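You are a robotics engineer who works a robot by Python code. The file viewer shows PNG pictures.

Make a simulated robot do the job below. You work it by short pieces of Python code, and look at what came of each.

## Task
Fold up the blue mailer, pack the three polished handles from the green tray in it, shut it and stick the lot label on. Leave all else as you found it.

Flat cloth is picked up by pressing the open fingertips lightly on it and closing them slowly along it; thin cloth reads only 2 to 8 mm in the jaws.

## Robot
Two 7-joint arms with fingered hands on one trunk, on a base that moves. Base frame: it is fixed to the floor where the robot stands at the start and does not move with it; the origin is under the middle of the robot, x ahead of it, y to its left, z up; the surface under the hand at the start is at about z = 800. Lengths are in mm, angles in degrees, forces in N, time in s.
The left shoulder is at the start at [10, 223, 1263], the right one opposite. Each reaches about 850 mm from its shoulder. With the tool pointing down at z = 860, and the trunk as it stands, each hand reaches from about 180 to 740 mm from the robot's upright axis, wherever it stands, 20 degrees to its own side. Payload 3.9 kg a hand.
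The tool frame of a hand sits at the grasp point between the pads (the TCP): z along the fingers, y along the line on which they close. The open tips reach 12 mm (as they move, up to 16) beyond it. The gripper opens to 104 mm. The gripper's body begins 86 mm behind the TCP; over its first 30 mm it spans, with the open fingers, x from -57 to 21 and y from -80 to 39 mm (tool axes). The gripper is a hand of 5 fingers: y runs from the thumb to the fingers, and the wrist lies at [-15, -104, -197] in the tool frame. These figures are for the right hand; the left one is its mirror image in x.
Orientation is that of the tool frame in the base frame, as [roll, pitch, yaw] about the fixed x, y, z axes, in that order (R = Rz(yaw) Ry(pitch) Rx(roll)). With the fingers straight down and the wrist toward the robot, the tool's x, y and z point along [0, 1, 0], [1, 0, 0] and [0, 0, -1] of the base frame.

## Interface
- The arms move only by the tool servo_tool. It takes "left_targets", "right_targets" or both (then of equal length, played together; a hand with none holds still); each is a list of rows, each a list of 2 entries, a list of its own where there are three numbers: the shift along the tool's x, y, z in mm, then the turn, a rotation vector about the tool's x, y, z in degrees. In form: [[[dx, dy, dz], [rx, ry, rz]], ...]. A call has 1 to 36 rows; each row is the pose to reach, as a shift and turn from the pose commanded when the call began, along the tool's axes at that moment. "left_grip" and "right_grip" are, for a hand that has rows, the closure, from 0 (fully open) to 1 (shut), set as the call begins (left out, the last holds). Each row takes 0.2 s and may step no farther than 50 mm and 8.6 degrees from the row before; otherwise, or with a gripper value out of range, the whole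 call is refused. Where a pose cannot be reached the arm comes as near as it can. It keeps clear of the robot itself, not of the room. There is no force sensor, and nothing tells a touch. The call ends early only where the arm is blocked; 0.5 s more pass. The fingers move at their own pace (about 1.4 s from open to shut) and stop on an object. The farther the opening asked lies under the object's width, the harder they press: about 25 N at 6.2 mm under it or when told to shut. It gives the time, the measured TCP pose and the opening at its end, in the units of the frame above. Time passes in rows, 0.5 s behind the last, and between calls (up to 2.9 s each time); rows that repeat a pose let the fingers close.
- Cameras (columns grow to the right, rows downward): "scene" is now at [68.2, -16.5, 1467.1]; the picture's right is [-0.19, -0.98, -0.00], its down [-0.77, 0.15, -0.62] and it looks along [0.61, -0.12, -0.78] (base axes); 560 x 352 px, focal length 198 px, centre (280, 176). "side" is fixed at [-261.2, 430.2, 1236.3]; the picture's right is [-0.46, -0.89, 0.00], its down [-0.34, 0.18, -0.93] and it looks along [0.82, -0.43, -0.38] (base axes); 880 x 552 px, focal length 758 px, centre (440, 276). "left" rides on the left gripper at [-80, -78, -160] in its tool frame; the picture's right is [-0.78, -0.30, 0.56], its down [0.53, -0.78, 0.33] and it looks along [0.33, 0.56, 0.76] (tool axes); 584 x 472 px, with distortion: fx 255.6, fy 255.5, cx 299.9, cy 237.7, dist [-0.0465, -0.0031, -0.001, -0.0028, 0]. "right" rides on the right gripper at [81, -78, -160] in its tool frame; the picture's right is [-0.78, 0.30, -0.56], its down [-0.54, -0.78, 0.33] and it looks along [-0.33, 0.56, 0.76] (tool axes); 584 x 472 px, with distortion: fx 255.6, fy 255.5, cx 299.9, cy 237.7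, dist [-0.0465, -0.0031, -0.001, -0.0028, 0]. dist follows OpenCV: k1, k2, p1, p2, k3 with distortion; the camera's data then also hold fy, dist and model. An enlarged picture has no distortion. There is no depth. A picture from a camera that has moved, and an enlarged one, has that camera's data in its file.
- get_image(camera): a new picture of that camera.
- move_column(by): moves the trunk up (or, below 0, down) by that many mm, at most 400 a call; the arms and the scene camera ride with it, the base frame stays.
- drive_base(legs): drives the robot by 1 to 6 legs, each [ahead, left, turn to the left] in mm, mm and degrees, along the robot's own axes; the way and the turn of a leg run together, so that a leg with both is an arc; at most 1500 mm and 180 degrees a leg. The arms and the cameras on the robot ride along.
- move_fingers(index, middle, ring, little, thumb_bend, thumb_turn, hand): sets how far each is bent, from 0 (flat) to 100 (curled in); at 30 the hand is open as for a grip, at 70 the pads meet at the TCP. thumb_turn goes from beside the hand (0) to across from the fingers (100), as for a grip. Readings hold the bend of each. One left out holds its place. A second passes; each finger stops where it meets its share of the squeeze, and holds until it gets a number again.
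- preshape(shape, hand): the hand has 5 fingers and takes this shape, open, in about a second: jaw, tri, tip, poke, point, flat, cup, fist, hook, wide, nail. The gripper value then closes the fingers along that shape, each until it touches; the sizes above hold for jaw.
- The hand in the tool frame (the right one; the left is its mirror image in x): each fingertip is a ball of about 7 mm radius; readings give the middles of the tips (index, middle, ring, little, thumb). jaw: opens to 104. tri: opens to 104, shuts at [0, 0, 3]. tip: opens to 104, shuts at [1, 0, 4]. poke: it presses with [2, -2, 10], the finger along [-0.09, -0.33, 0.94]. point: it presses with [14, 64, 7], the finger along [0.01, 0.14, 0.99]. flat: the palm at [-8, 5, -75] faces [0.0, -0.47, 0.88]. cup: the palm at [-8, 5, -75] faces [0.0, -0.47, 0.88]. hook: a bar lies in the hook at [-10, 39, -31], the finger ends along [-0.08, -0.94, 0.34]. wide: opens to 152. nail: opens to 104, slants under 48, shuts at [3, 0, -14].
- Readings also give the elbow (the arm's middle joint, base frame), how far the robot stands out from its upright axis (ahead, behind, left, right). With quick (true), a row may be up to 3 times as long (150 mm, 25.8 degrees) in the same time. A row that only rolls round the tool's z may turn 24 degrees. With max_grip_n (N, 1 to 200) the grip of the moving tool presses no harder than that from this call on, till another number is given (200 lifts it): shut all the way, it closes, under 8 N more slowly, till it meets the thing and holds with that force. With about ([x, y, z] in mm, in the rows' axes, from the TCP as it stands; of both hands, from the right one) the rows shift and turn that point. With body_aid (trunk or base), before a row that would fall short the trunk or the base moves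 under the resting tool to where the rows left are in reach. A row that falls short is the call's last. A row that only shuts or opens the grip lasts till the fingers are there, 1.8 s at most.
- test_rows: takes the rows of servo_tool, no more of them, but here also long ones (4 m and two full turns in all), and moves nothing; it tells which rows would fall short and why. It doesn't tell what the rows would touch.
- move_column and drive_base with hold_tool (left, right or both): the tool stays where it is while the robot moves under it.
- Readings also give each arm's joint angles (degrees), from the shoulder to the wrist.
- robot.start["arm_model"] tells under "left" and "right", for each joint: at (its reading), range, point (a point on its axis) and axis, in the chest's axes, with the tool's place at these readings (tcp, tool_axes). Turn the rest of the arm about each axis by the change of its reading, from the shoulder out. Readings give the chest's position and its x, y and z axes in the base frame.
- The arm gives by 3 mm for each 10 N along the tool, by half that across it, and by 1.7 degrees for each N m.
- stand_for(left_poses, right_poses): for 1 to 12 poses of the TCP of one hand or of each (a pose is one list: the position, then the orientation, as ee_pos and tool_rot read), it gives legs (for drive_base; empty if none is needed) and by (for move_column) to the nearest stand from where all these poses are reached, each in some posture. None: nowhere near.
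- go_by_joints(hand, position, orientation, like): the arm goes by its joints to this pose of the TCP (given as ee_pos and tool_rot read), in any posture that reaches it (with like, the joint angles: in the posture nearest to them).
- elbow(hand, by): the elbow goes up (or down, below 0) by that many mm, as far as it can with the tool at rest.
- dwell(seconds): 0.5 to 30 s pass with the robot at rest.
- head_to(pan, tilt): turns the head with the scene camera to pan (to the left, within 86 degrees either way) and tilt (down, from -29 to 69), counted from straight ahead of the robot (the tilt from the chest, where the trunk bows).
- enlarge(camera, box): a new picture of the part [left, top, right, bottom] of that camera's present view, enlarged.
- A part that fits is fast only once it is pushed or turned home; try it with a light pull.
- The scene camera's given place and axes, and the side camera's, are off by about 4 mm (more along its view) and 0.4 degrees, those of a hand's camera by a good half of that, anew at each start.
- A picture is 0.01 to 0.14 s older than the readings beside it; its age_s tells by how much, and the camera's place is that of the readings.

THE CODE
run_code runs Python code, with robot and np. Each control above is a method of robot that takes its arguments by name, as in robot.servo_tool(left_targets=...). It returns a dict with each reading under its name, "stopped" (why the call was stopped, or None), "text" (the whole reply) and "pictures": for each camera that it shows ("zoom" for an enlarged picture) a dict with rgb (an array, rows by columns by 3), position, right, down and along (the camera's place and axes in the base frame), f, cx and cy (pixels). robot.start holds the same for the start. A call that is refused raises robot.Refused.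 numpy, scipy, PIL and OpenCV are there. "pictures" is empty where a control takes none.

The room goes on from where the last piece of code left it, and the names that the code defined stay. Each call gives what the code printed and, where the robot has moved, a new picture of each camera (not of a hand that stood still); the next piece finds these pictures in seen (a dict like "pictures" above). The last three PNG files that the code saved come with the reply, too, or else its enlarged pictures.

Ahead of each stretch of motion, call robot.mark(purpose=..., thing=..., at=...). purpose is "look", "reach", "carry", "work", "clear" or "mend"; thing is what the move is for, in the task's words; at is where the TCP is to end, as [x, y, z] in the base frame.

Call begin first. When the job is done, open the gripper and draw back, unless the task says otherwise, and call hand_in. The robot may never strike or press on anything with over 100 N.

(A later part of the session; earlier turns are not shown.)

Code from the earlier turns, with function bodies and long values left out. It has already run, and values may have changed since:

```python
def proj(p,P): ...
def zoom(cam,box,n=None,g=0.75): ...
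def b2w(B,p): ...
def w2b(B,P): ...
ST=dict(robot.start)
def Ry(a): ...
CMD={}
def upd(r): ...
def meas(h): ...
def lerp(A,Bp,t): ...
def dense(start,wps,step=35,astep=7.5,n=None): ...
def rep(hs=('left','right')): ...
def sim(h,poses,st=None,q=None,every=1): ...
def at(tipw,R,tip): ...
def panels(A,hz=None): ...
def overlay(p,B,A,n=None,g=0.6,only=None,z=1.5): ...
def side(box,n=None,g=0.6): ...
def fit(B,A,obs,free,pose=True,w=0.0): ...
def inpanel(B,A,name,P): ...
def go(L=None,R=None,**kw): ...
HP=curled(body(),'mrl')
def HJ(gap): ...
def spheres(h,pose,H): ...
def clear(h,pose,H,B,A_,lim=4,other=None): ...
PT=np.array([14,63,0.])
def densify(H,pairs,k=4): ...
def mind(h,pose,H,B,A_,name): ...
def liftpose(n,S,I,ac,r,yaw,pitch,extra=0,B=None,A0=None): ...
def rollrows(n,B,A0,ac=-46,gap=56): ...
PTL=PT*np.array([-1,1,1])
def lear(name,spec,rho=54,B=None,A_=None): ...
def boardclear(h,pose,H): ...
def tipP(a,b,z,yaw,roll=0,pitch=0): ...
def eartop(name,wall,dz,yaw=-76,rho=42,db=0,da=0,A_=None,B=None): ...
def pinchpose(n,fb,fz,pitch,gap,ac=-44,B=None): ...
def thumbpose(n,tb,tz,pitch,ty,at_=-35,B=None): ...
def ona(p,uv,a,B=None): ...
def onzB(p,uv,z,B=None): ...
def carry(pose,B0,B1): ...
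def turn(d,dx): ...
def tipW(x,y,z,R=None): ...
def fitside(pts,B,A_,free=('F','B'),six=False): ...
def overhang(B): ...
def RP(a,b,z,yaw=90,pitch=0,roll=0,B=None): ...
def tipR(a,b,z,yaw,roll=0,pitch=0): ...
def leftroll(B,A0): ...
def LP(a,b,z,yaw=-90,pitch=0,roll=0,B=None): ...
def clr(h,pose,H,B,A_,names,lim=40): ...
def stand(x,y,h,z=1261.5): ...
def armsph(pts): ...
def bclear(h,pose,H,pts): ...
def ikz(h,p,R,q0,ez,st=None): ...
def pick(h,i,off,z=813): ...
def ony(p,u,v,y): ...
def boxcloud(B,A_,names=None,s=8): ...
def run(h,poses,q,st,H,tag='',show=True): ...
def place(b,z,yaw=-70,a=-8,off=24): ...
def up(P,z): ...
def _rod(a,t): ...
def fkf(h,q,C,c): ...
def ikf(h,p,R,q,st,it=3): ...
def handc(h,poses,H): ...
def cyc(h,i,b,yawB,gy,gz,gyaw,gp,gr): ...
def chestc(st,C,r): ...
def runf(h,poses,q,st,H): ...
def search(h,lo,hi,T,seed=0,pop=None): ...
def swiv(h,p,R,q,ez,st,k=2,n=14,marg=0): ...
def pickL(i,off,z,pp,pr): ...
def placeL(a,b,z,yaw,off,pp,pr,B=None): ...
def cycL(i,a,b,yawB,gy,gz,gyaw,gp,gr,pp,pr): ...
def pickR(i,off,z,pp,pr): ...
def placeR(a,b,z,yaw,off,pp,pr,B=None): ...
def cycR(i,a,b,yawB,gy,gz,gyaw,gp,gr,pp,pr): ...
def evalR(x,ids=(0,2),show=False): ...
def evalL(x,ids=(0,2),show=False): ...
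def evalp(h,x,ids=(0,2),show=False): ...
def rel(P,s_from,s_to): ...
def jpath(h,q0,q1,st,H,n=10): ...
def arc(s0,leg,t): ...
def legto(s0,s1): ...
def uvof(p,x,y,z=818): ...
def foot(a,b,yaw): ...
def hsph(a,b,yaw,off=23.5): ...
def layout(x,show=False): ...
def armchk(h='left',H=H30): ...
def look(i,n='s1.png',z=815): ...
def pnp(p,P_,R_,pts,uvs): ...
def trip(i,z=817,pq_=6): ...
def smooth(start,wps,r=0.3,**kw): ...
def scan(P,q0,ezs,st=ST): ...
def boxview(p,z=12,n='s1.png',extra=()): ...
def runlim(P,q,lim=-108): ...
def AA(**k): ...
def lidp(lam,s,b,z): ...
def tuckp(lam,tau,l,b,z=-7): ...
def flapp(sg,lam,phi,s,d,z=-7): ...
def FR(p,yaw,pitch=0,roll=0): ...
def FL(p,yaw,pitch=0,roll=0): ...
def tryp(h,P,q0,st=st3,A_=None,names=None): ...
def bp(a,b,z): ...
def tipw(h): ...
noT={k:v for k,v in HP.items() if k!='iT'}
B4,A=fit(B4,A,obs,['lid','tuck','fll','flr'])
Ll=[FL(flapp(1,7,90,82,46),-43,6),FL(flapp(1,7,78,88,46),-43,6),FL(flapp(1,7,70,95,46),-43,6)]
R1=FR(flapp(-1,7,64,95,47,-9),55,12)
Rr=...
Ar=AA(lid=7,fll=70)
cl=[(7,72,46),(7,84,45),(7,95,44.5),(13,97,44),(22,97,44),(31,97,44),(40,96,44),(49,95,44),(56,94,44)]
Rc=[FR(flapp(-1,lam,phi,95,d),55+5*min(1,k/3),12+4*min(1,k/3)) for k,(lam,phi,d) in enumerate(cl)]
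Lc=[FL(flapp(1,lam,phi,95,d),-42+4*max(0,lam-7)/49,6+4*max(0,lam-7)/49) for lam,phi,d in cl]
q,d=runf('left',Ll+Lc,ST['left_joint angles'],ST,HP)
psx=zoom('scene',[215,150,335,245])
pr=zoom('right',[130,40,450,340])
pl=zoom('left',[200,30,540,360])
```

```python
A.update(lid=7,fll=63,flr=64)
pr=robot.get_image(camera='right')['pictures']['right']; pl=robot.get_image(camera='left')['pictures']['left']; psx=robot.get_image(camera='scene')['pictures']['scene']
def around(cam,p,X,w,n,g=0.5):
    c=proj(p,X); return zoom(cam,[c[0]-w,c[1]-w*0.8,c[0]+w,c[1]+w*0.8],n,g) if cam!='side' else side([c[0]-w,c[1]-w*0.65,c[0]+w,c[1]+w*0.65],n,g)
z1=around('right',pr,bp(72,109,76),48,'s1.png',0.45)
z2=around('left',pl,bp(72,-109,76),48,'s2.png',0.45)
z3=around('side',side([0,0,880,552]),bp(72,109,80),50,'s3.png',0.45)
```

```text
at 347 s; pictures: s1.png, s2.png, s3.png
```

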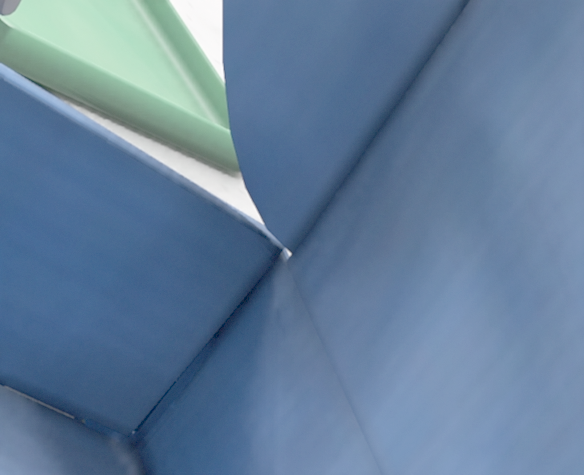

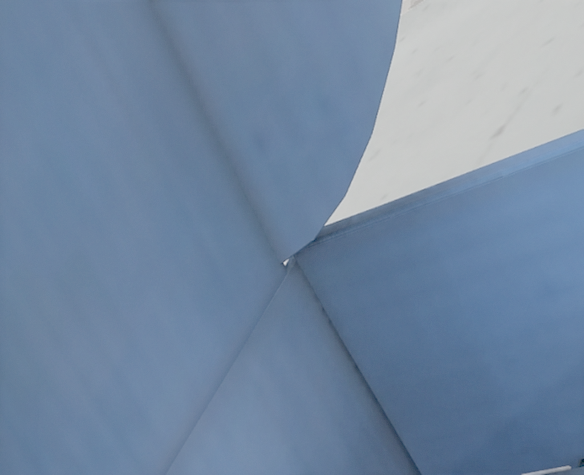

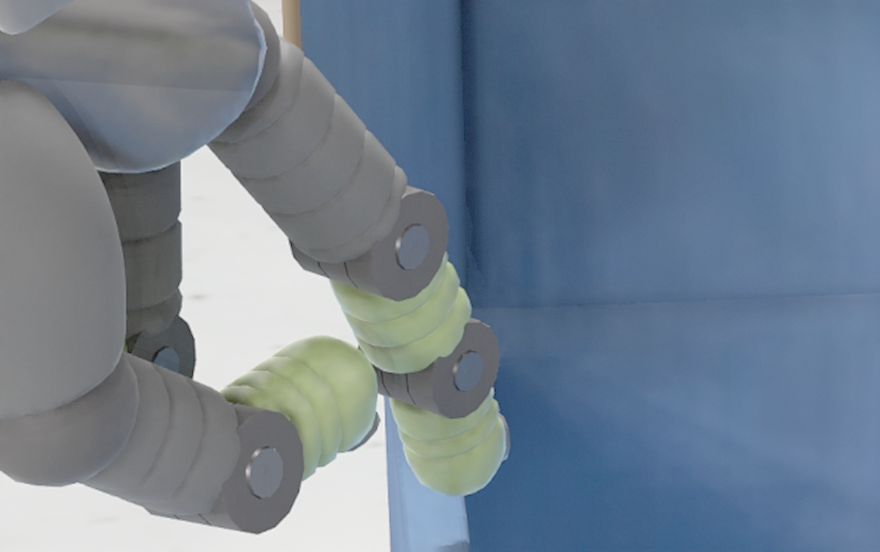

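```python
def lidR(lam): return B4['R']@Ry(-lam)
HG=w2b(B4,lidp(0,0,0,1.2))*[1,0,1]
def lf(lam,s,b,n): return b2w(B4,HG+Ry(-lam)@np.array([-n,b,s]))
print(lf(30,100,0,0).round(1),lidp(30,100,0,1.2).round(1),(lf(30,100,-110,44)-flapp(-1,30,97,100,44,-7)).round(1))
def CX(lam,b,s=103,n=45,al=33,be=35,g=47):
    a_,b_=np.radians([al,be]); y=np.array([np.cos(a_),np.sin(a_),0]); z0=np.array([-np.sin(a_),np.cos(a_),0]); x0=np.array([0,0,1.])
    R=lidR(lam)@np.c_[x0*np.cos(b_)+z0*np.sin(b_),y,z0*np.cos(b_)-x0*np.sin(b_)]
    return at(lf(lam,s,b,n),R,[0,-(g/2+8),3])
H47=HJ(49); print(H47['tT'],H47['iT'])
for be in(20,35,50):
    q=np.array(ST['right_joint angles']); print('beta',be)
    for lam,b,phi in((7,-150,64),(7,-108,100),(30,-108,100),(56,-111,95)):
        P=CX(lam,b,be=be); q,e,pts=ikf('right',*P,q,ST,12); A_=AA(lid=lam,flr=phi,fll=phi)
        print(' ',lam,'e',round(e),q.round().astype(int).tolist(),'elb',pts[3].round().astype(int).tolist(),'wr',pts[5].round().astype(int).tolist(),clr('right',P,H47,B4,A_,None,8),[inpanel(B4,A_,'lid',P[0]+P[1]@np.array(H47[k][:3])).round().tolist() for k in('iT','mT','rT')] if lam==30 else '')
```

```text
[539.2 -15.8 960.3] [539.2 -15.8 960.9] [1.8 0.2 0.3]
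(0, -32.0, 2.5, 8.3) (6, 32.0, 4, 7.5)
beta 20
  7 e 0 [20, 20, 14, 79, 88, -87, -5] elb [169, -248, 979] wr [447, -357, 1030] {'lid': (0.4, 'iT'), 'flr': (0.1, 'iT')} 
  7 e 0 [21, 17, 11, 81, 84, -83, -3] elb [177, -229, 974] wr [462, -317, 1030] {'lid': (-2.2, 'iT'), 'flr': (-1.2, 'tT')} 
  30 e 0 [10, 13, 15, 92, 86, -77, -25] elb [122, -208, 950] wr [406, -297, 1010] {'lid': (-2.4, 'iT'), 'flr': (-1.1, 'tT')} [[256.0, -71.0, -5.0], [240.0, -76.0, -8.0], [225.0, -84.0, -14.0]]
  56 e 0 [0, 8, 18, 95, 91, -74, -58] elb [73, -179, 937] wr [356, -282, 961] {'lid': (-2.7, 'iT'), 'flr': (-2.0, 'tT')} 
beta 35
  7 e 0 [19, 21, 13, 90, 76, -86, -3] elb [164, -249, 977] wr [437, -335, 1076] {'lid': (-0.8, 'iT'), 'flr': (-1.0, 'iT')} 
  7 e 0 [20, 17, 10, 91, 72, -83, 0] elb [174, -230, 973] wr [452, -295, 1076] {'lid': (-2.9, 'iT'), 'flr': (-1.2, 'tT')} 
  30 e 0 [6, 14, 13, 105, 72, -72, -21] elb [101, -207, 946] wr [380, -269, 1046] {'lid': (-3.1, 'iT'), 'flr': (-1.2, 'tT')} [[255.0, -70.0, -4.0], [241.0, -78.0, -10.0], [229.0, -89.0, -17.0]]
  56 e 0 [-7, 8, 15, 107, 83, -60, -60] elb [29, -171, 936] wr [319, -250, 979] {'lid': (-3.4, 'iT'), 'flr': (-2.0, 'tT')} 
beta 50
  7 e 0 [18, 21, 10, 100, 63, -86, -1] elb [160, -251, 976] wr [425, -301, 1115] {'lid': (-1.8, 'iT'), 'flr': (-1.8, 'iT')} 
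  7 e 0 [20, 18, 6, 100, 59, -84, 2] elb [173, -232, 974] wr [440, -262, 1115] {'lid': (-3.5, 'iT'), 'flr': (-1.3, 'tT')} 
  30 e 0 [2, 15, 8, 115, 56, -66, -16] elb [81, -211, 944] wr [355, -231, 1073] {'lid': (-3.6, 'iT'), 'flr': (-1.2, 'tT')} [[254.0, -69.0, -4.0], [243.0, -80.0, -11.0], [235.0, -93.0, -20.0]]
  56 e 0 [-15, 14, 4, 116, 73, -36, -56] elb [-14, -204, 949] wr [287, -210, 987] {'lid': (-3.9, 'iT'), 'flr': (-2.1, 'tT')}
at 347 s; pictures: none, as the robot has not moved
```

```python
BE=38
S0=(bp(-50,-180,160),lerp(CMD['right'],CX(7,-160,be=BE),0.4)[1])
L1=FL(flapp(1,7,62,95,47,-10),-42,6)
Rr=dense(CMD['right'],[S0],n=5)
Ll=smooth(CMD['left'],[FL(bp(-22,140,125),-38,8),FL(bp(-5,160,165),-40,6),L1],n=5)
print([clr('right',p,HP,B4,A,None,15) for p in Rr],clr('right',S0,HJ(104),B4,A,None,30),[clr('left',p,HP,B4,A,None,10) for p in Ll])
q,d=runf('left',Ll,ST['left_joint angles'],ST,HP); print(d)
C0=CX(7,-151,n=41,be=BE,g=50)
R2=smooth(S0,[CX(7,-172,s=165,n=85,be=BE+8,g=50),CX(7,-165,s=160,n=42,be=BE+5,g=50),C0],step=28)
q=sim('right',Rr+R2,every=2); print([clr('right',p,HJ(50 if k>2 else 90),B4,A,None,10) for k,p in enumerate(R2)])
```

```text
[{}, {}, {}, {}, {}] {'flr': (6.4, 'mD')} [{}, {}, {}, {'fll': (8.4, 'iT')}, {'fll': (3.3, 'iT')}]
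{'err': np.float64(0.03791689007205118), 'ab': np.float64(36.03778778239645), 'al': np.float64(146.44078026719976), 'ch': np.float64(245.64348592334485), 'jm': np.float64(30.38532554336969), 'dq': np.float64(13.235788375475494), 'w': np.float64(19.678602654439587), 'elb': array([ 344.,  509., 1254.])}
0 tcp [ 410. -154.  890.] q [-10.  24.  11. 118.  62. -69. -37.] e 0.0 0.0 elb [  15. -262.  964.] wr [ 306. -271. 1049.]
2 tcp [ 408. -156.  925.] q [ -7.  26.  14. 119.  67. -75. -28.] e 0.0 0.0 elb [  29. -272.  968.] wr [ 311. -286. 1080.]
4 tcp [ 405. -158.  960.] q [ -4.  28.  17. 120.  72. -80. -18.] e 0.0 0.0 elb [  44. -282.  972.] wr [ 314. -300. 1108.]
6 tcp [ 437. -156. 1001.] q [  6.  29.  15. 115.  73. -85.  -1.] e 0.0 0.0 elb [  96. -289.  979.] wr [ 352. -309. 1140.]
8 tcp [ 478. -156. 1033.] q [ 16.  29.  12. 107.  75. -87.   9.] e 0.0 0.0 elb [ 145. -290.  992.] wr [ 395. -321. 1160.]
10 tcp [ 511. -156. 1002.] q [ 19.  26.  10.  95.  75. -84.   2.] e 0.0 0.0 elb [ 163. -275.  990.] wr [ 433. -331. 1117.]
11 tcp [ 517. -151.  976.] q [ 19.  24.  10.  91.  76. -83.  -2.] e 0.0 0.0 elb [ 162. -265.  984.] wr [ 440. -331. 1085.]
[{'flr': (-1.0, 'mT')}, {'flr': (4.6, 'mT')}, {}, {}, {}, {'lid': (6.8, 'iT'), 'flr': (6.4, 'iT')}, {'lid': (3.6, 'iT'), 'flr': (4.1, 'iT')}]
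at 347 s; pictures: none, as the robot has not moved
```

```python
S0=(bp(-65,-172,200),lerp(CMD['right'],CX(7,-160,be=BE),0.5)[1])
Rr=dense(CMD['right'],[S0],n=5)
R2=smooth(S0,[CX(7,-182,s=175,n=100,be=BE+8,g=50),CX(7,-175,s=165,n=42,be=BE+5,g=50),C0],step=27)
print(clr('right',S0,HJ(104),B4,A,None,40),[clr('right',p,HJ(50 if k>3 else 90-10*k),B4,A,None,14) for k,p in enumerate(R2)]); q=sim('right',Rr+R2,every=3)
robot.mark(purpose='mend',thing='lid of the blue mailer',at=C0[0].round().tolist())
r=go(L=Ll,R=Rr); armchk()
r=upd(robot.preshape(shape='jaw',hand='right')); rep(['right'])
```

```text
{'flr': (15.0, 'rT')} [{}, {}, {}, {}, {}, {'lid': (9.4, 'iT'), 'flr': (8.6, 'iT')}, {'lid': (3.6, 'iT'), 'flr': (4.1, 'iT')}]
0 tcp [ 408. -152.  898.] q [-10.  25.  11. 119.  63. -70. -35.] e 0.0 0.0 elb [  16. -263.  965.] wr [ 305. -270. 1057.]
3 tcp [ 397. -147.  975.] q [ -4.  28.  17. 124.  71. -81. -14.] e 0.0 0.0 elb [  43. -281.  972.] wr [ 307. -289. 1122.]
6 tcp [ 432. -155. 1030.] q [  8.  30.  16. 117.  76. -87.   7.] e 0.0 0.0 elb [ 104. -296.  985.] wr [ 348. -314. 1163.]
9 tcp [ 502. -166. 1024.] q [ 20.  28.  11.  99.  76. -86.   5.] e 0.0 0.0 elb [ 161. -288.  997.] wr [ 421. -337. 1144.]
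11 tcp [ 517. -151.  976.] q [ 19.  24.   9.  91.  76. -82.  -2.] e 0.0 0.0 elb [ 161. -267.  985.] wr [ 440. -331. 1085.]
left pos [570.7 175.8 957.5] rpy [1.741e+02 1.000e-01 2.800e+01] err [-1.  -1.1  0.4] aerr 0.1 gap 0.2 
   q [89.3, 41.7, -109.7, 92.7, 100.1, -27.7, -16.3] elbow [341.9, 511.9, 1250.7] 
   bend [28.0, 100.0, 100.0, 100.0, 98.0, 87.0] tips [[-13.0, 62.8, -0.2], [10.3, -7.0, -58.4], [24.4, -9.7, -63.8], [36.6, -9.2, -67.3], [-17.5, 31.5, -27.6]]
right pos [ 393.6 -145.3  999. ] rpy [165.3 -24.3 121.6] err [ 0.1  0.5 -1. ] aerr 0.4 gap 95.9 
   q [-2.3, 28.3, 18.3, 125.9, 73.8, -84.4, -6.9] elbow [54.3, -288.2, 970.6] 
   bend [29.0, 100.0, 100.0, 100.0, 98.0, 88.0] tips [[13.9, 61.9, 0.9], [-10.0, -6.6, -57.8], [-24.8, -10.5, -62.3], [-37.1, -10.5, -67.5], [16.7, 31.6, -27.1]]
arm-board 39 arm-lid 151 fk err [-2.   3.5  1.8]
right pos [ 393.8 -145.3  998.7] rpy [165.2 -24.3 121.7] err [ 0.3  0.5 -1.3] aerr 0.3 gap 97.0 
   q [-2.3, 28.3, 18.3, 125.9, 73.8, -84.4, -7.0] elbow [54.7, -289.3, 973.5] 
   bend [30.0, 33.0, 36.0, 42.0, 34.0, 97.0] tips [[7.3, 57.9, 3.0], [-11.2, 55.3, 4.3], [-27.9, 51.3, 1.0], [-42.6, 46.5, -14.9], [1.5, -56.5, 3.8]]
at 349 s; pictures: scene, right, left, side
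```

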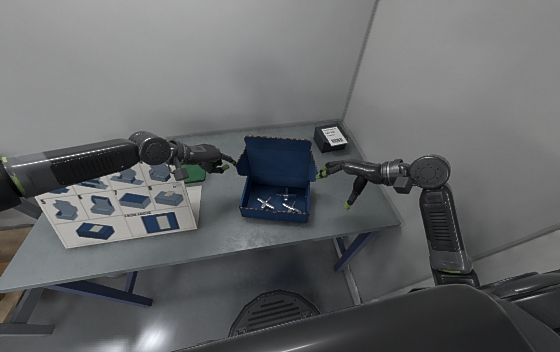

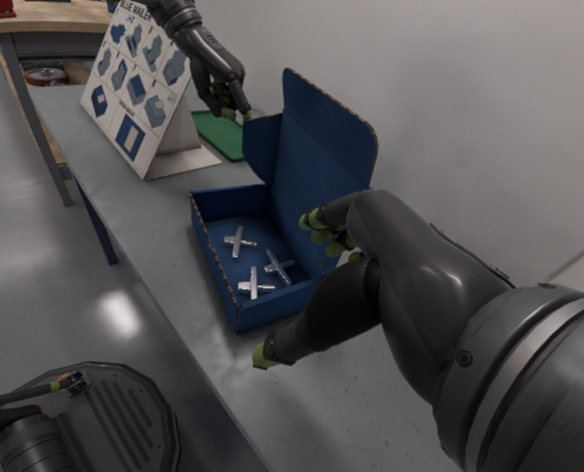

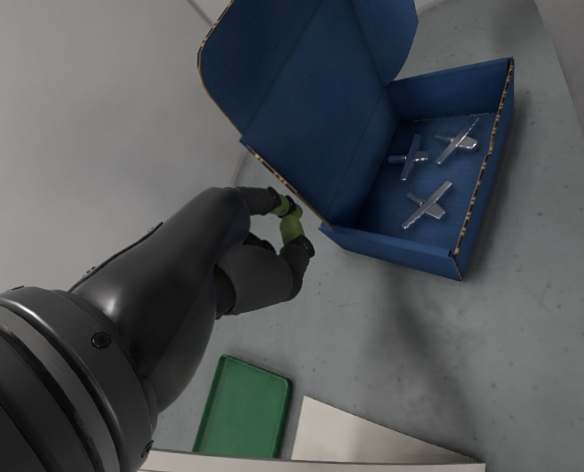

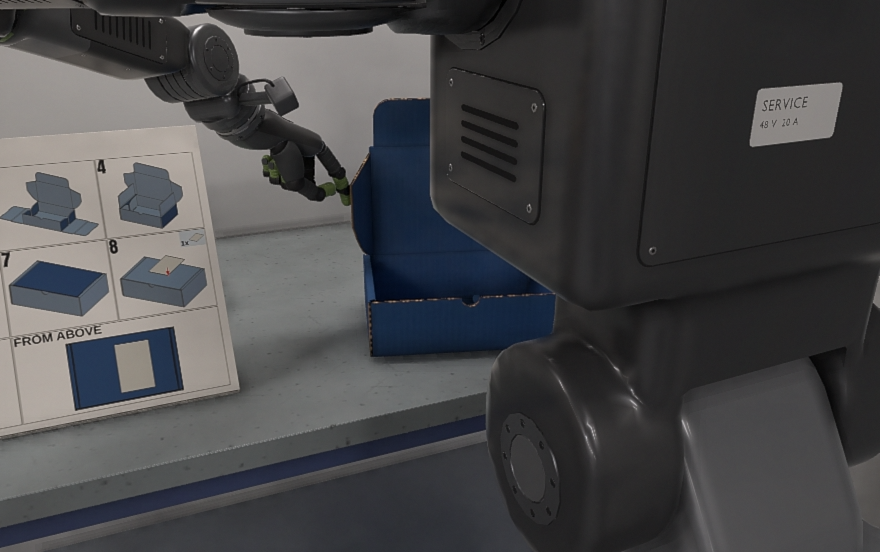

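```python
r=go(R=R2,rg=0.5,max_grip_n=200)
P_,R_=meas('right'); T_=[P_+R_@np.array(t) for t in ST['right_fingertips']]
print([inpanel(B4,A,'lid',t).round(1).tolist() for t in T_],inpanel(B4,A,'flr',T_[4]).round(1))
pr=zoom('right',[100,60,430,380]); overlay(pr,B4,A,'s1.png',only=['lid','tuck','fll','flr','F','Sr','Sl'])
psx=zoom('scene',[215,120,355,245]); overlay(psx,B4,A,'s2.png',only=['F','B','lid','tuck','fll','flr','Sl','Sr'])
```

```text
right pos [ 515.8 -150.5  974.3] rpy [171.2 -48.1 109.9] err [-1.1  0.8 -2. ] aerr 0.3 gap 52.1 
   q [18.2, 24.3, 9.1, 91.8, 76.7, -82.1, -1.1] elbow [162.7, -267.4, 979.1] 
   bend [50.0, 50.0, 50.0, 50.0, 50.0, 100.0] tips [[5.6, 34.0, 3.4], [-11.4, 32.9, 3.4], [-27.2, 34.6, 0.1], [-43.2, 36.7, -12.5], [0.2, -33.9, 3.0]]
[[253.3, -111.0, -10.2], [239.8, -120.3, -15.0], [229.4, -129.6, -23.1], [224.4, -145.0, -35.7], [249.2, -151.1, 44.7]] [ 249.2 -164.5  -18.8]
at 353 s; pictures: scene, right, side, s1.png, s2.png
```

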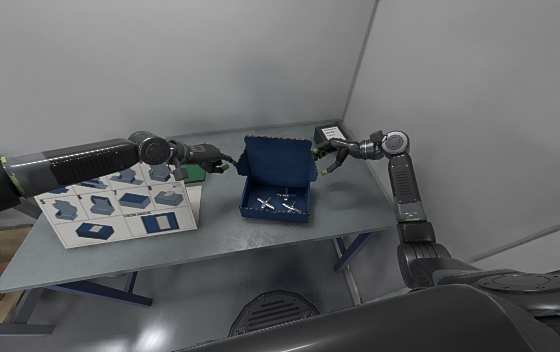

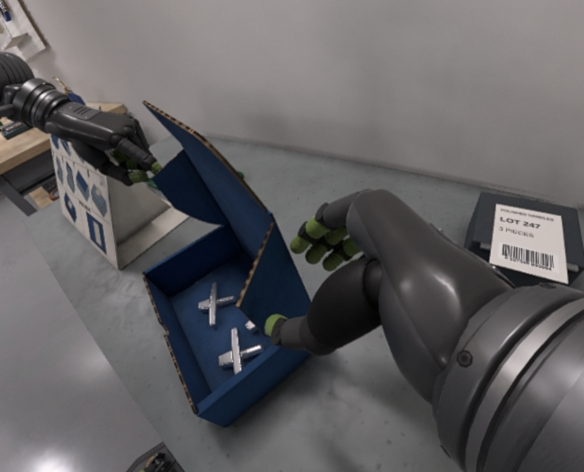

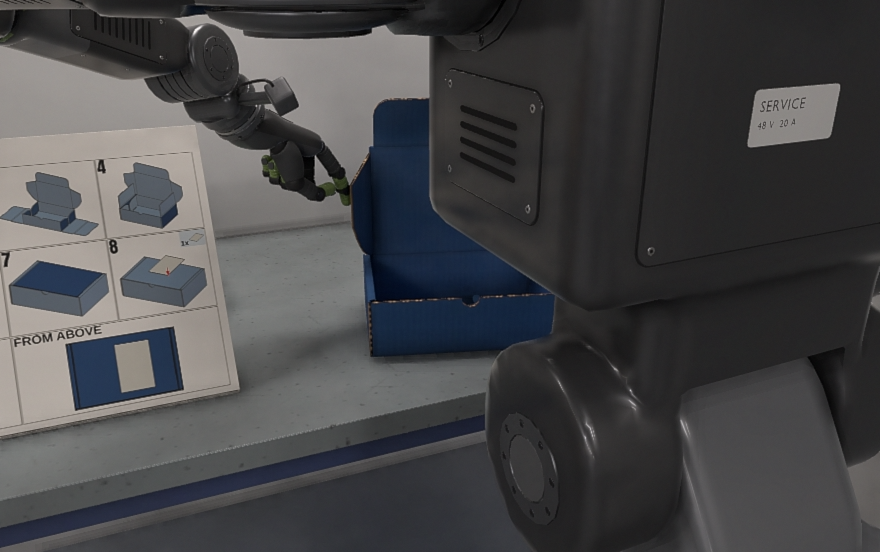

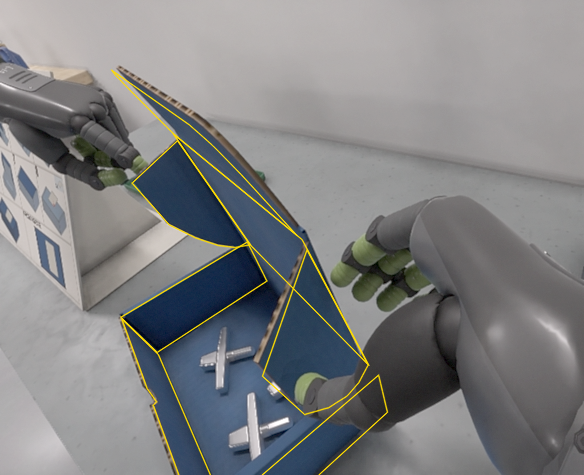

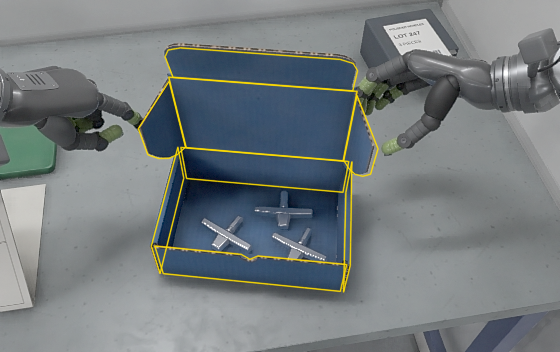

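```python
sq=[(7,68,-140,41),(7,80,-128,41),(7,92,-116,41.5),(7,102,-107,42),(14,102,-107,44),(22,102,-107,44),(30,101,-107.5,44)]
def LC(lam,phi): return FL(flapp(1,lam,phi,97,46 if phi<85 else 44.5),-42+4*max(0,lam-7)/49,6+4*max(0,lam-7)/49)
Rr=[CX(lam,b,s=104-max(0,lam-7)*0.08,n=n,be=BE,g=50) for lam,phi,b,n in sq]; Ll=[LC(lam,phi) for lam,phi,b,n in sq]
print(clear('left',Ll[-1],HP,B4,A,lim=-50,other=('right',Rr[-1],HJ(52))))
robot.mark(purpose='work',thing='lid of the blue mailer',at=CX(58,-111,be=BE,g=50)[0].round().tolist())
r=go(L=Ll,R=Rr); A.update(lid=30,fll=101,flr=101)
pr=zoom('right',[100,60,430,400]); overlay(pr,B4,A,'s1.png',only=['lid','tuck','flr','F','Sr','Sl'])
psx=zoom('scene',[215,130,345,245]); overlay(psx,B4,A,'s2.png',only=['F','lid','tuck','Sl','Sr'])
pl=zoom('left',[200,30,540,380]); overlay(pl,B4,A,'s3.png',only=['F','lid','tuck','fll','Sl','Sr'])
```

```text
[]
left pos [519.6 161.  927.3] rpy [172.   0.  30.] err [-0.9  1.4  0.8] aerr 0.1 gap 0.2 
   q [88.3, 43.4, -115.6, 104.0, 70.2, -19.9, 14.5] elbow [333.2, 518.6, 1244.1] 
   bend [29.0, 100.0, 100.0, 100.0, 98.0, 87.0] tips [[-14.6, 61.5, 0.5], [10.3, -7.0, -58.4], [24.4, -9.7, -63.8], [36.6, -9.2, -67.3], [-17.5, 31.5, -27.6]]
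right pos [494.8 -96.1 956.7] rpy [150.7 -31.4 123. ] err [0.9 0.6 0.4] aerr 0.4 gap 52.8 
   q [4.5, 17.0, 8.9, 107.6, 70.9, -66.7, -17.9] elbow [93.6, -223.3, 951.4] 
   bend [48.0, 50.0, 50.0, 50.0, 50.0, 100.0] tips [[6.9, 35.3, 4.4], [-11.4, 32.9, 3.4], [-27.2, 34.6, 0.1], [-43.2, 36.7, -12.5], [0.2, -33.9, 3.0]]
at 355 s; pictures: scene, right, left, side, s1.png, s2.png, s3.png
```

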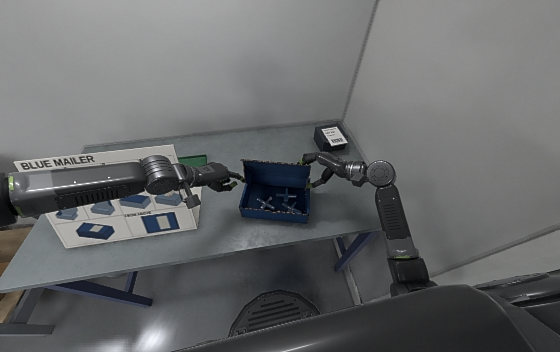

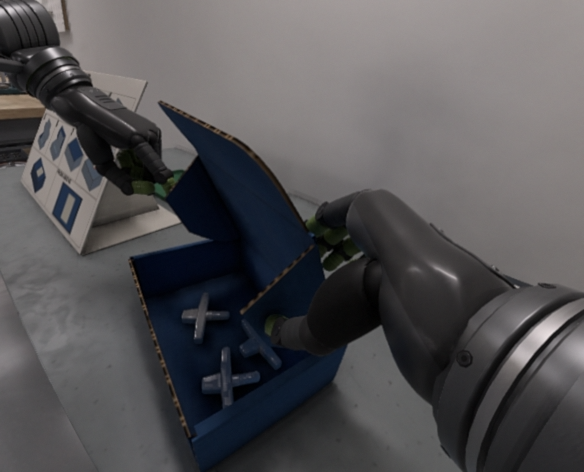

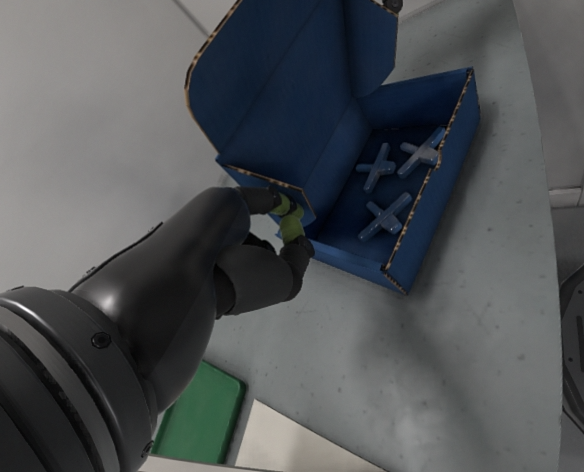

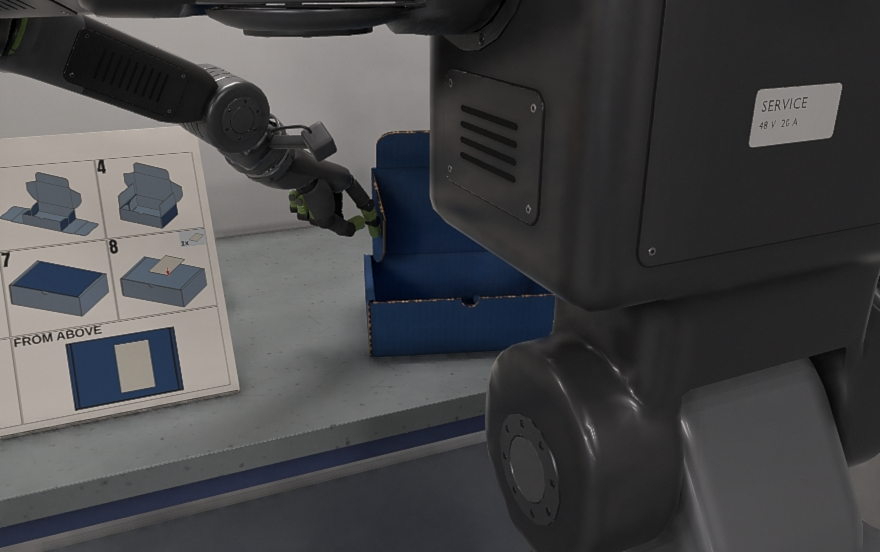

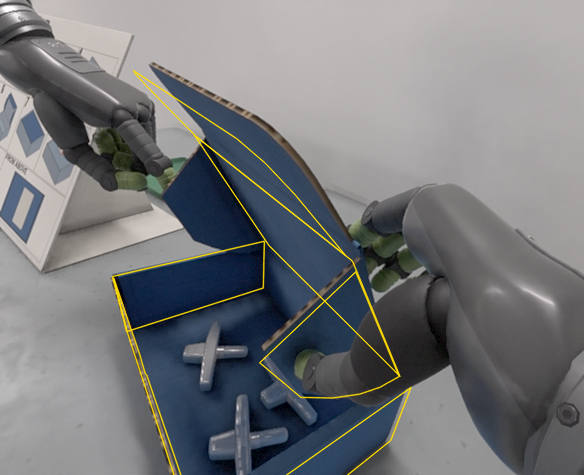

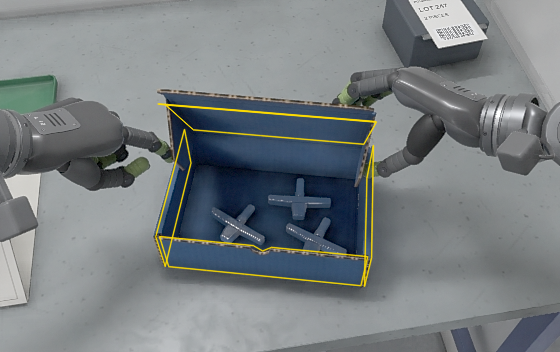

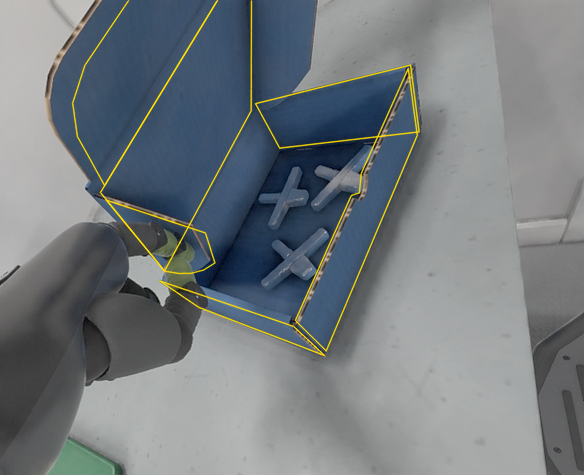

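```python
pr0=robot.get_image(camera='right')['pictures']['right']; pl0=robot.get_image(camera='left')['pictures']['left']
z1=around('right',pr0,bp(62,109,76),45,'s1.png',0.4)
z2=around('left',pl0,bp(62,-109,76),45,'s2.png',0.4)
z3=around('side',side([0,0,880,552]),bp(62,109,80),50,'s3.png',0.45)
obs=[(pr,'F',(-148,114.5,1.2),(116,279)),(pr,'flr',(269,-168.5,1.2),(263,348)),(pr,'lid',(297,-107,1.2),(358,258)),
(psx,'F',(-148,-114.5,1.2),(367,259)),(psx,'F',(-148,114.5,1.2),(157,237)),(psx,'tuck',(362,82,1.2),(175,92)),(psx,'tuck',(362,-82,1.2),(358,108)),
(pl,'F',(-148,114.5,1.2),(297,324)),(pl,'F',(-148,-114.5,1.2),(414,66)),(pl,'Sl',(-77.5,118,0),(325,353)),(pl,'fll',(269,168.5,1.2),(200,228)),(pl,'lid',(297,107,1.2),(86,187))]
B8,A8=fit(B4,A,obs,['lid','tuck','fll','flr'])
```

```text
B [511.4  -7. ] -20.86 {'F': 90.0, 'B': 89.9, 'eBr': 90.0, 'lid': 27.2, 'flr': 104.9, 'eFr': 90.0, 'Sr': 90.0, 'Ir': 180.0, 'Dr': 0.0, 'eBl': 88.9, 'eFl': 88.7, 'tuck': 9.3, 'fll': 101.2, 'Sl': 90.0, 'Il': 180.0, 'Dl': 0.0} res mm [-2.5, -0.7, -1.5, 0.4, 1.7, -1.8, 0.9, 0.8, 2.9, -0.4, 1.0, -0.3, -1.3, 0.3, -1.1, -2.5, -0.5, 1.5, -1.3, 3.8, -2.0, -0.7, 3.9, -0.1]
at 355 s; pictures: s1.png, s2.png, s3.png
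```

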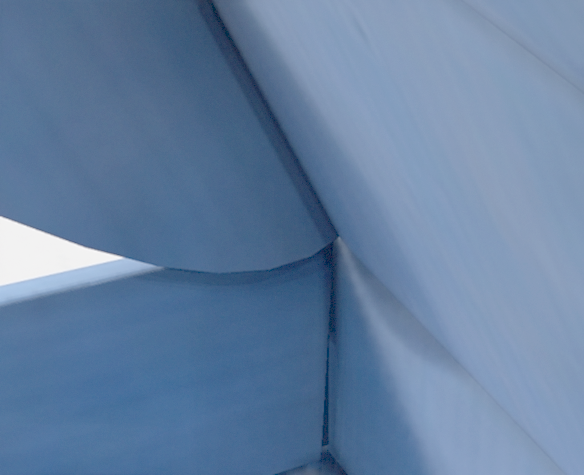

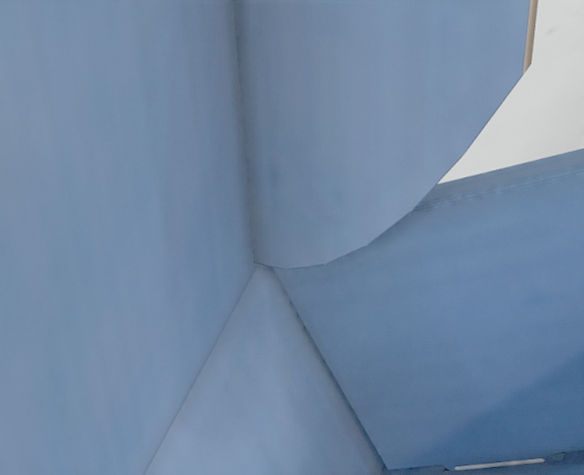

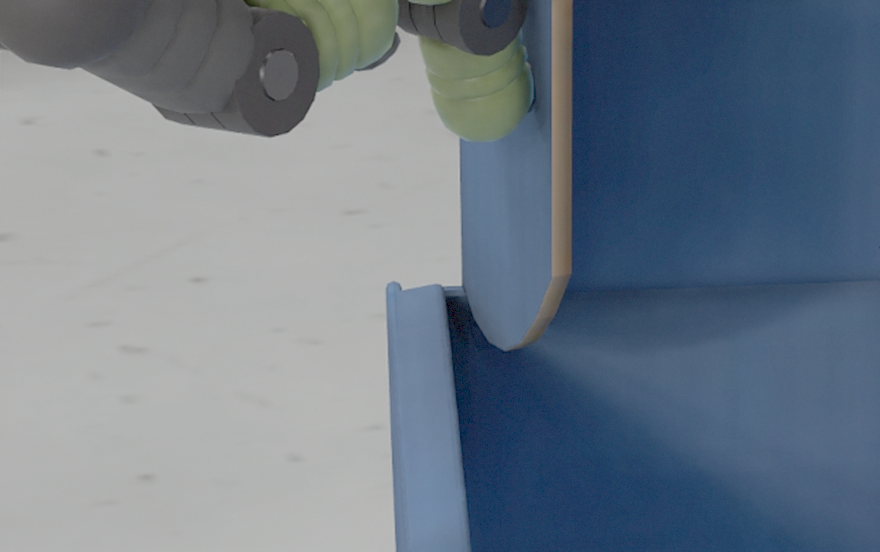

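```python
B4=B8; HG=w2b(B4,lidp(0,0,0,1.2))*[1,0,1]
sq=[(35,100,-108,45),(43,99,-109,45),(51,97,-110.5,45),(58,96,-111,45)]
Rr=[CX(lam,b,s=102,n=n,be=BE,g=50) for lam,phi,b,n in sq]; Ll=[LC(lam,phi) for lam,phi,b,n in sq]
print(clr('right',Rr[-1],HJ(52),B4,AA(lid=57,fll=96,flr=98),None,10),runf('left',Ll,ST['left_joint angles'],ST,HP)[1]['ab'])
r=go(L=Ll,R=Rr); A.update(lid=56,fll=95,flr=97,tuck=9)
pr=zoom('right',[100,60,430,440]); overlay(pr,B4,A,'s1.png',only=['lid','tuck','F','Sr','Sl'])
psx=zoom('scene',[215,150,345,245]); overlay(psx,B4,A,'s2.png',only=['F','lid','tuck','Sl','Sr'])
pl=zoom('left',[200,10,540,380]); overlay(pl,B4,A,'s3.png',only=['F','lid','tuck','Sl','Sr'])
```

```text
{'lid': (-2.8, 'iT'), 'flr': (0.5, 'tT'), 'Sr': (9.0, 'tT'), 'Tr': (5.9, 'tT'), 'Ir': (8.1, 'tT')} 61.803314564608215
left pos [502.  168.  875.8] rpy [170.   -0.3  31.4] err [-1.2 -0.   0. ] aerr 0.4 gap 95.9 
   q [75.3, 46.0, -109.3, 103.6, 52.6, -18.3, 22.9] elbow [321.4, 530.2, 1190.2] 
   bend [29.0, 100.0, 100.0, 100.0, 98.0, 87.0] tips [[-14.6, 61.5, 0.5], [10.3, -7.0, -58.4], [24.4, -9.7, -63.8], [36.6, -9.2, -67.3], [-17.5, 31.5, -27.6]]
right pos [459.6 -86.4 916.3] rpy [133.9  -7.9 127.9] err [-0.3  2.6  1.2] aerr 0.4 gap 51.8 
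   q [-11.7, 11.5, 9.8, 110.4, 85.3, -49.3, -62.5] elbow [6.9, -191.2, 942.3] 
   bend [51.0, 50.0, 50.0, 50.0, 50.0, 100.0] tips [[5.8, 32.6, 3.9], [-11.4, 32.9, 3.4], [-27.2, 34.6, 0.1], [-43.2, 36.7, -12.5], [0.2, -33.9, 3.0]]
at 357 s; pictures: scene, right, left, side, s1.png, s2.png, s3.png
```

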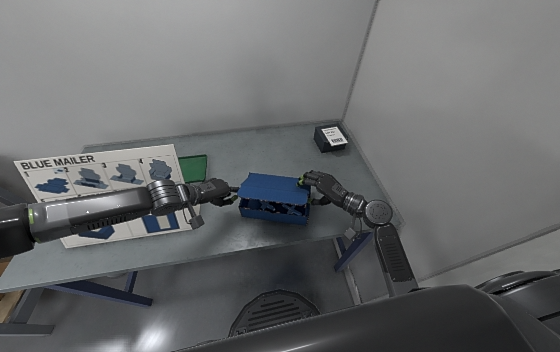

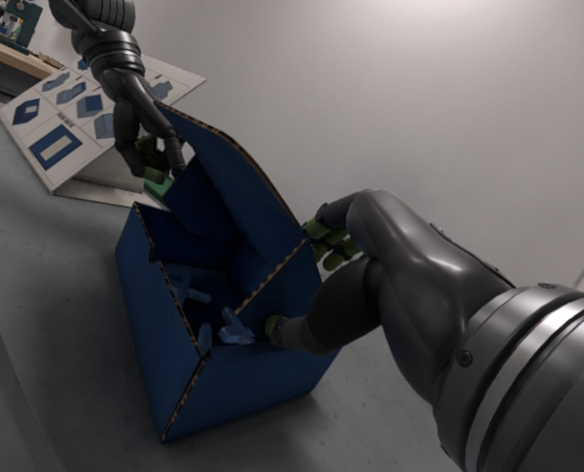

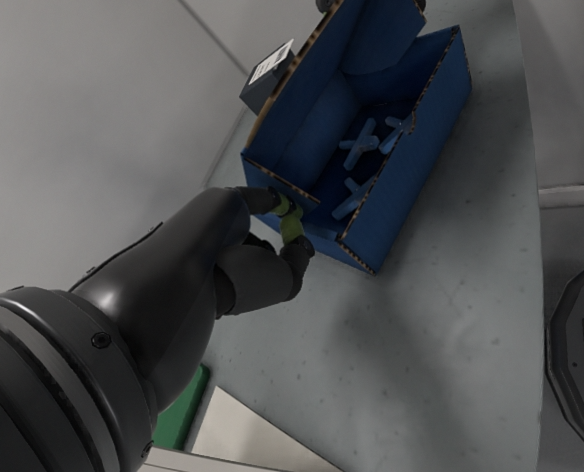

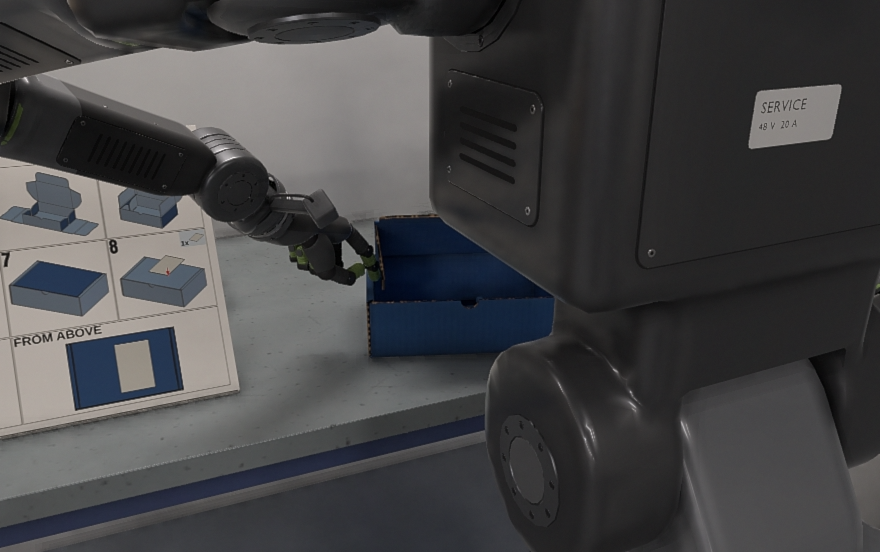

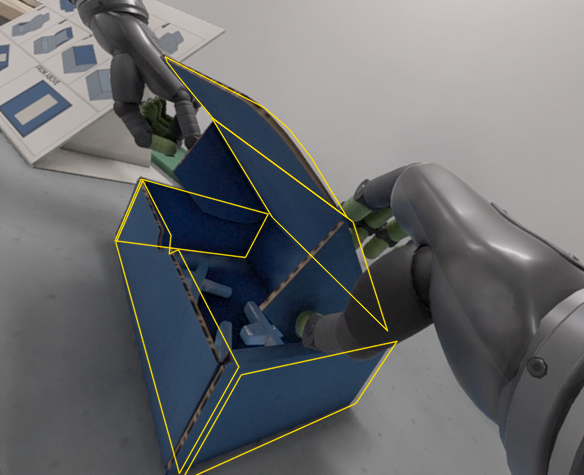

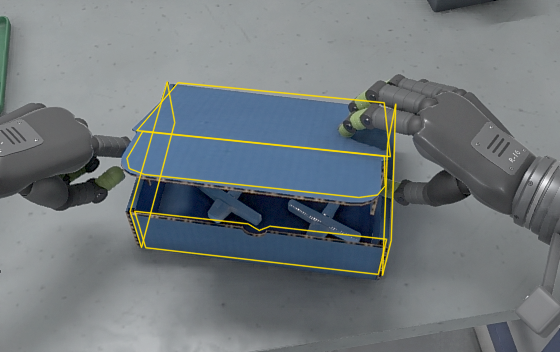

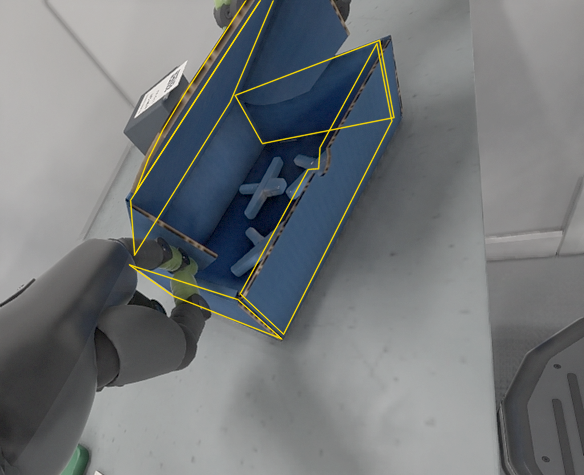

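```python
import inspect
pS=robot.get_image(camera='scene')['pictures']['scene']
pD=robot.get_image(camera='side')['pictures']['side']
pL=robot.get_image(camera='left')['pictures']['left']
pR=robot.get_image(camera='right')['pictures']['right']
from PIL import Image
Image.fromarray(pD['rgb']).save('d.png')
Image.fromarray(pL['rgb']).save('l.png')
Image.fromarray(pR['rgb']).save('r.png')
```

```text
at 357 s; pictures: d.png, l.png, r.png
```

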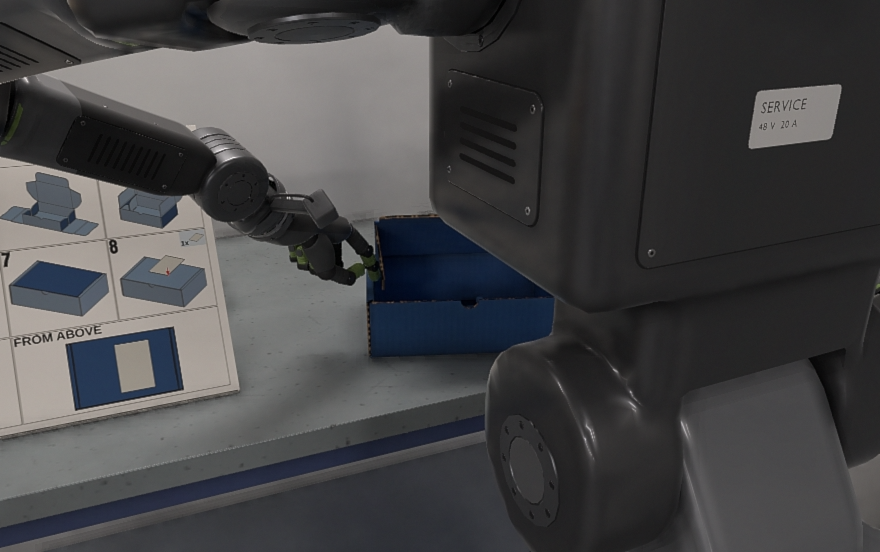

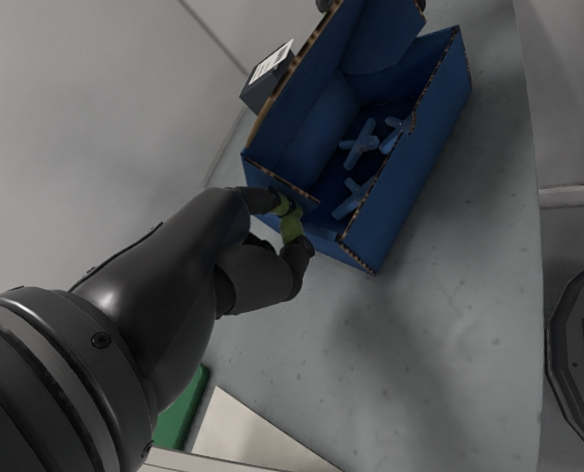

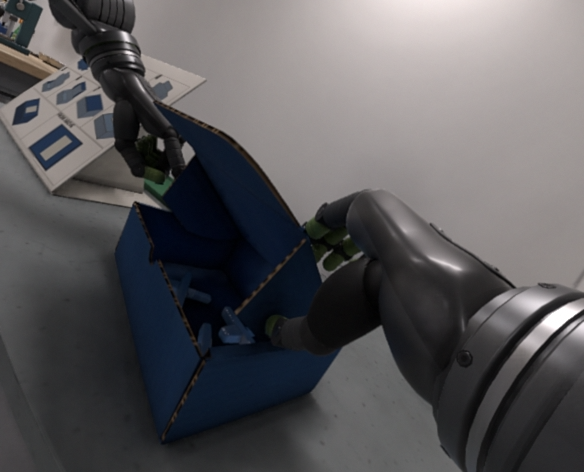

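```python
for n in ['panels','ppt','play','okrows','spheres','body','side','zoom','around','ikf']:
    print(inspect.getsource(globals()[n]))
overlay(pL,B4,A,'l.png'); overlay(pR,B4,A,'r.png'); overlay(pS,B4,A,'s.png')
print(HG,PT,PTL)
```

```text
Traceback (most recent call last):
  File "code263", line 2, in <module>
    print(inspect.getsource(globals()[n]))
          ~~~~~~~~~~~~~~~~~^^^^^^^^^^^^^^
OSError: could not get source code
at 357 s; pictures: none, as the robot has not moved
```

```python
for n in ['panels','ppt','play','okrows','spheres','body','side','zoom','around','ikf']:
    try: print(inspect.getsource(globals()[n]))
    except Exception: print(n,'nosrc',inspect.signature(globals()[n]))
overlay(pL,B4,A,'l.png'); overlay(pR,B4,A,'r.png'); overlay(pS,B4,A,'s.png')
print(HG,PT,PTL)
for k,(T,poly) in panels(A).items(): print(k,poly)
```

```text
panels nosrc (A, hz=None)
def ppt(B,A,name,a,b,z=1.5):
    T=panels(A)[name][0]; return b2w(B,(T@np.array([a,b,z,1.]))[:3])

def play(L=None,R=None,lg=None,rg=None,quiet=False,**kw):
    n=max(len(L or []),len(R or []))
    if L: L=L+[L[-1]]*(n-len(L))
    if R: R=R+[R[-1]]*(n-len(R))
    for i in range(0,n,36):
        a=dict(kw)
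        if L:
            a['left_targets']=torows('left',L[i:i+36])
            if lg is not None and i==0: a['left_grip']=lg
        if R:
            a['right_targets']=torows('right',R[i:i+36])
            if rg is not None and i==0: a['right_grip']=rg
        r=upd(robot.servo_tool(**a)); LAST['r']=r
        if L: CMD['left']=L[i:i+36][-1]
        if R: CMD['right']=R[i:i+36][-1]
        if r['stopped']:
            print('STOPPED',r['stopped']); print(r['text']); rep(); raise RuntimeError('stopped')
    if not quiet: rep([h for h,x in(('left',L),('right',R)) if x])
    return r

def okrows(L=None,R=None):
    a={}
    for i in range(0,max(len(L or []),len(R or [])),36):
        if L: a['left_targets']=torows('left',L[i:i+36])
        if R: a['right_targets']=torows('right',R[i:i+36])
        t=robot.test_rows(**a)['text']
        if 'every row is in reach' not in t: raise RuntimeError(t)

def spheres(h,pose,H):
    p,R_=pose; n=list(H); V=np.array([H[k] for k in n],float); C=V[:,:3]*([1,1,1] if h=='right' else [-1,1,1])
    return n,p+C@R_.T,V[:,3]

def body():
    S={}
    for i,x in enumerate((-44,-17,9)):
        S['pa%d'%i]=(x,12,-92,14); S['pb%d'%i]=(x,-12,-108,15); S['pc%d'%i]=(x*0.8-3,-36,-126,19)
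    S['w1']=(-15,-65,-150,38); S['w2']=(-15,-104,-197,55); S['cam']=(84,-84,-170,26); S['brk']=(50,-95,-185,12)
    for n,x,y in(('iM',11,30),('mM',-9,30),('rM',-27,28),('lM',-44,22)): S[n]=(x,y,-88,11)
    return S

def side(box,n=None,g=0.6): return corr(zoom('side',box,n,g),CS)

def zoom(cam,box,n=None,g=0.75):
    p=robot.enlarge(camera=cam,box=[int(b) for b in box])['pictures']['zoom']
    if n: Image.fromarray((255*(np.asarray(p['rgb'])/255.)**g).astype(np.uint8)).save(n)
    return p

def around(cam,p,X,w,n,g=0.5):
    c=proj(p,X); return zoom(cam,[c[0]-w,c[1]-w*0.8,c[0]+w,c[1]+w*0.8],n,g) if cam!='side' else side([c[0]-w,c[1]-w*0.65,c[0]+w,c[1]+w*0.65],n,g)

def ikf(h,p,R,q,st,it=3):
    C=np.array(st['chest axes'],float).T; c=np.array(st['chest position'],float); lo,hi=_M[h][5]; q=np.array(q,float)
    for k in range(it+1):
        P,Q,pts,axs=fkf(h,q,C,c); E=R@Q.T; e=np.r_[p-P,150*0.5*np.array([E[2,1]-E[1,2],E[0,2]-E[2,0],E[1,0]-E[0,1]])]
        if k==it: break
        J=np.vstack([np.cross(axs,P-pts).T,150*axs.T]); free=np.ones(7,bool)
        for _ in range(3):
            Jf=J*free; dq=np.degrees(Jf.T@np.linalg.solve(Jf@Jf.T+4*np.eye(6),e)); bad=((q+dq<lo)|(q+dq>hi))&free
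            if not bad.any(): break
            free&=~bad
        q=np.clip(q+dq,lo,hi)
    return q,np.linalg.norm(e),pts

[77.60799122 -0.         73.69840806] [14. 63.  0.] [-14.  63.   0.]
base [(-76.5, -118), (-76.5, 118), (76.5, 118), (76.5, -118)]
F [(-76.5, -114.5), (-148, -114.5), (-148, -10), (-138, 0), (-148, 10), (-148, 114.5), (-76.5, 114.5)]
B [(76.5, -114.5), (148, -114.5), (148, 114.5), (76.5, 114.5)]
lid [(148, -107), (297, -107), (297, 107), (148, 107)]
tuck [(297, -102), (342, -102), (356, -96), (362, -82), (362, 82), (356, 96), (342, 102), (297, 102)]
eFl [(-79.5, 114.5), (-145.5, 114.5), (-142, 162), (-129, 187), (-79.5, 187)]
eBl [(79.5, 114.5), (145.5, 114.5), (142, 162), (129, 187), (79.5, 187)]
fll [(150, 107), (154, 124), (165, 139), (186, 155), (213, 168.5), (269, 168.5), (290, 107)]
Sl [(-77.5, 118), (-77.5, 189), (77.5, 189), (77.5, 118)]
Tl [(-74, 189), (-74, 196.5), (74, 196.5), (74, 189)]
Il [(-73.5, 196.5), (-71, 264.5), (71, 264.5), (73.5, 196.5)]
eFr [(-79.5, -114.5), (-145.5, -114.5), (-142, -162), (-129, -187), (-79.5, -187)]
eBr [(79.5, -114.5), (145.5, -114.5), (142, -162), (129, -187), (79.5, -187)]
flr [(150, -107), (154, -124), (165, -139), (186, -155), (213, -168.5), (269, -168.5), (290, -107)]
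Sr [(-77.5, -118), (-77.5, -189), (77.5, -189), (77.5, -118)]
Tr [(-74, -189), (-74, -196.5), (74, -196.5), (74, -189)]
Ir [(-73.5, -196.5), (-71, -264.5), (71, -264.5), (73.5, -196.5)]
at 357 s; pictures: l.png, r.png, s.png
```

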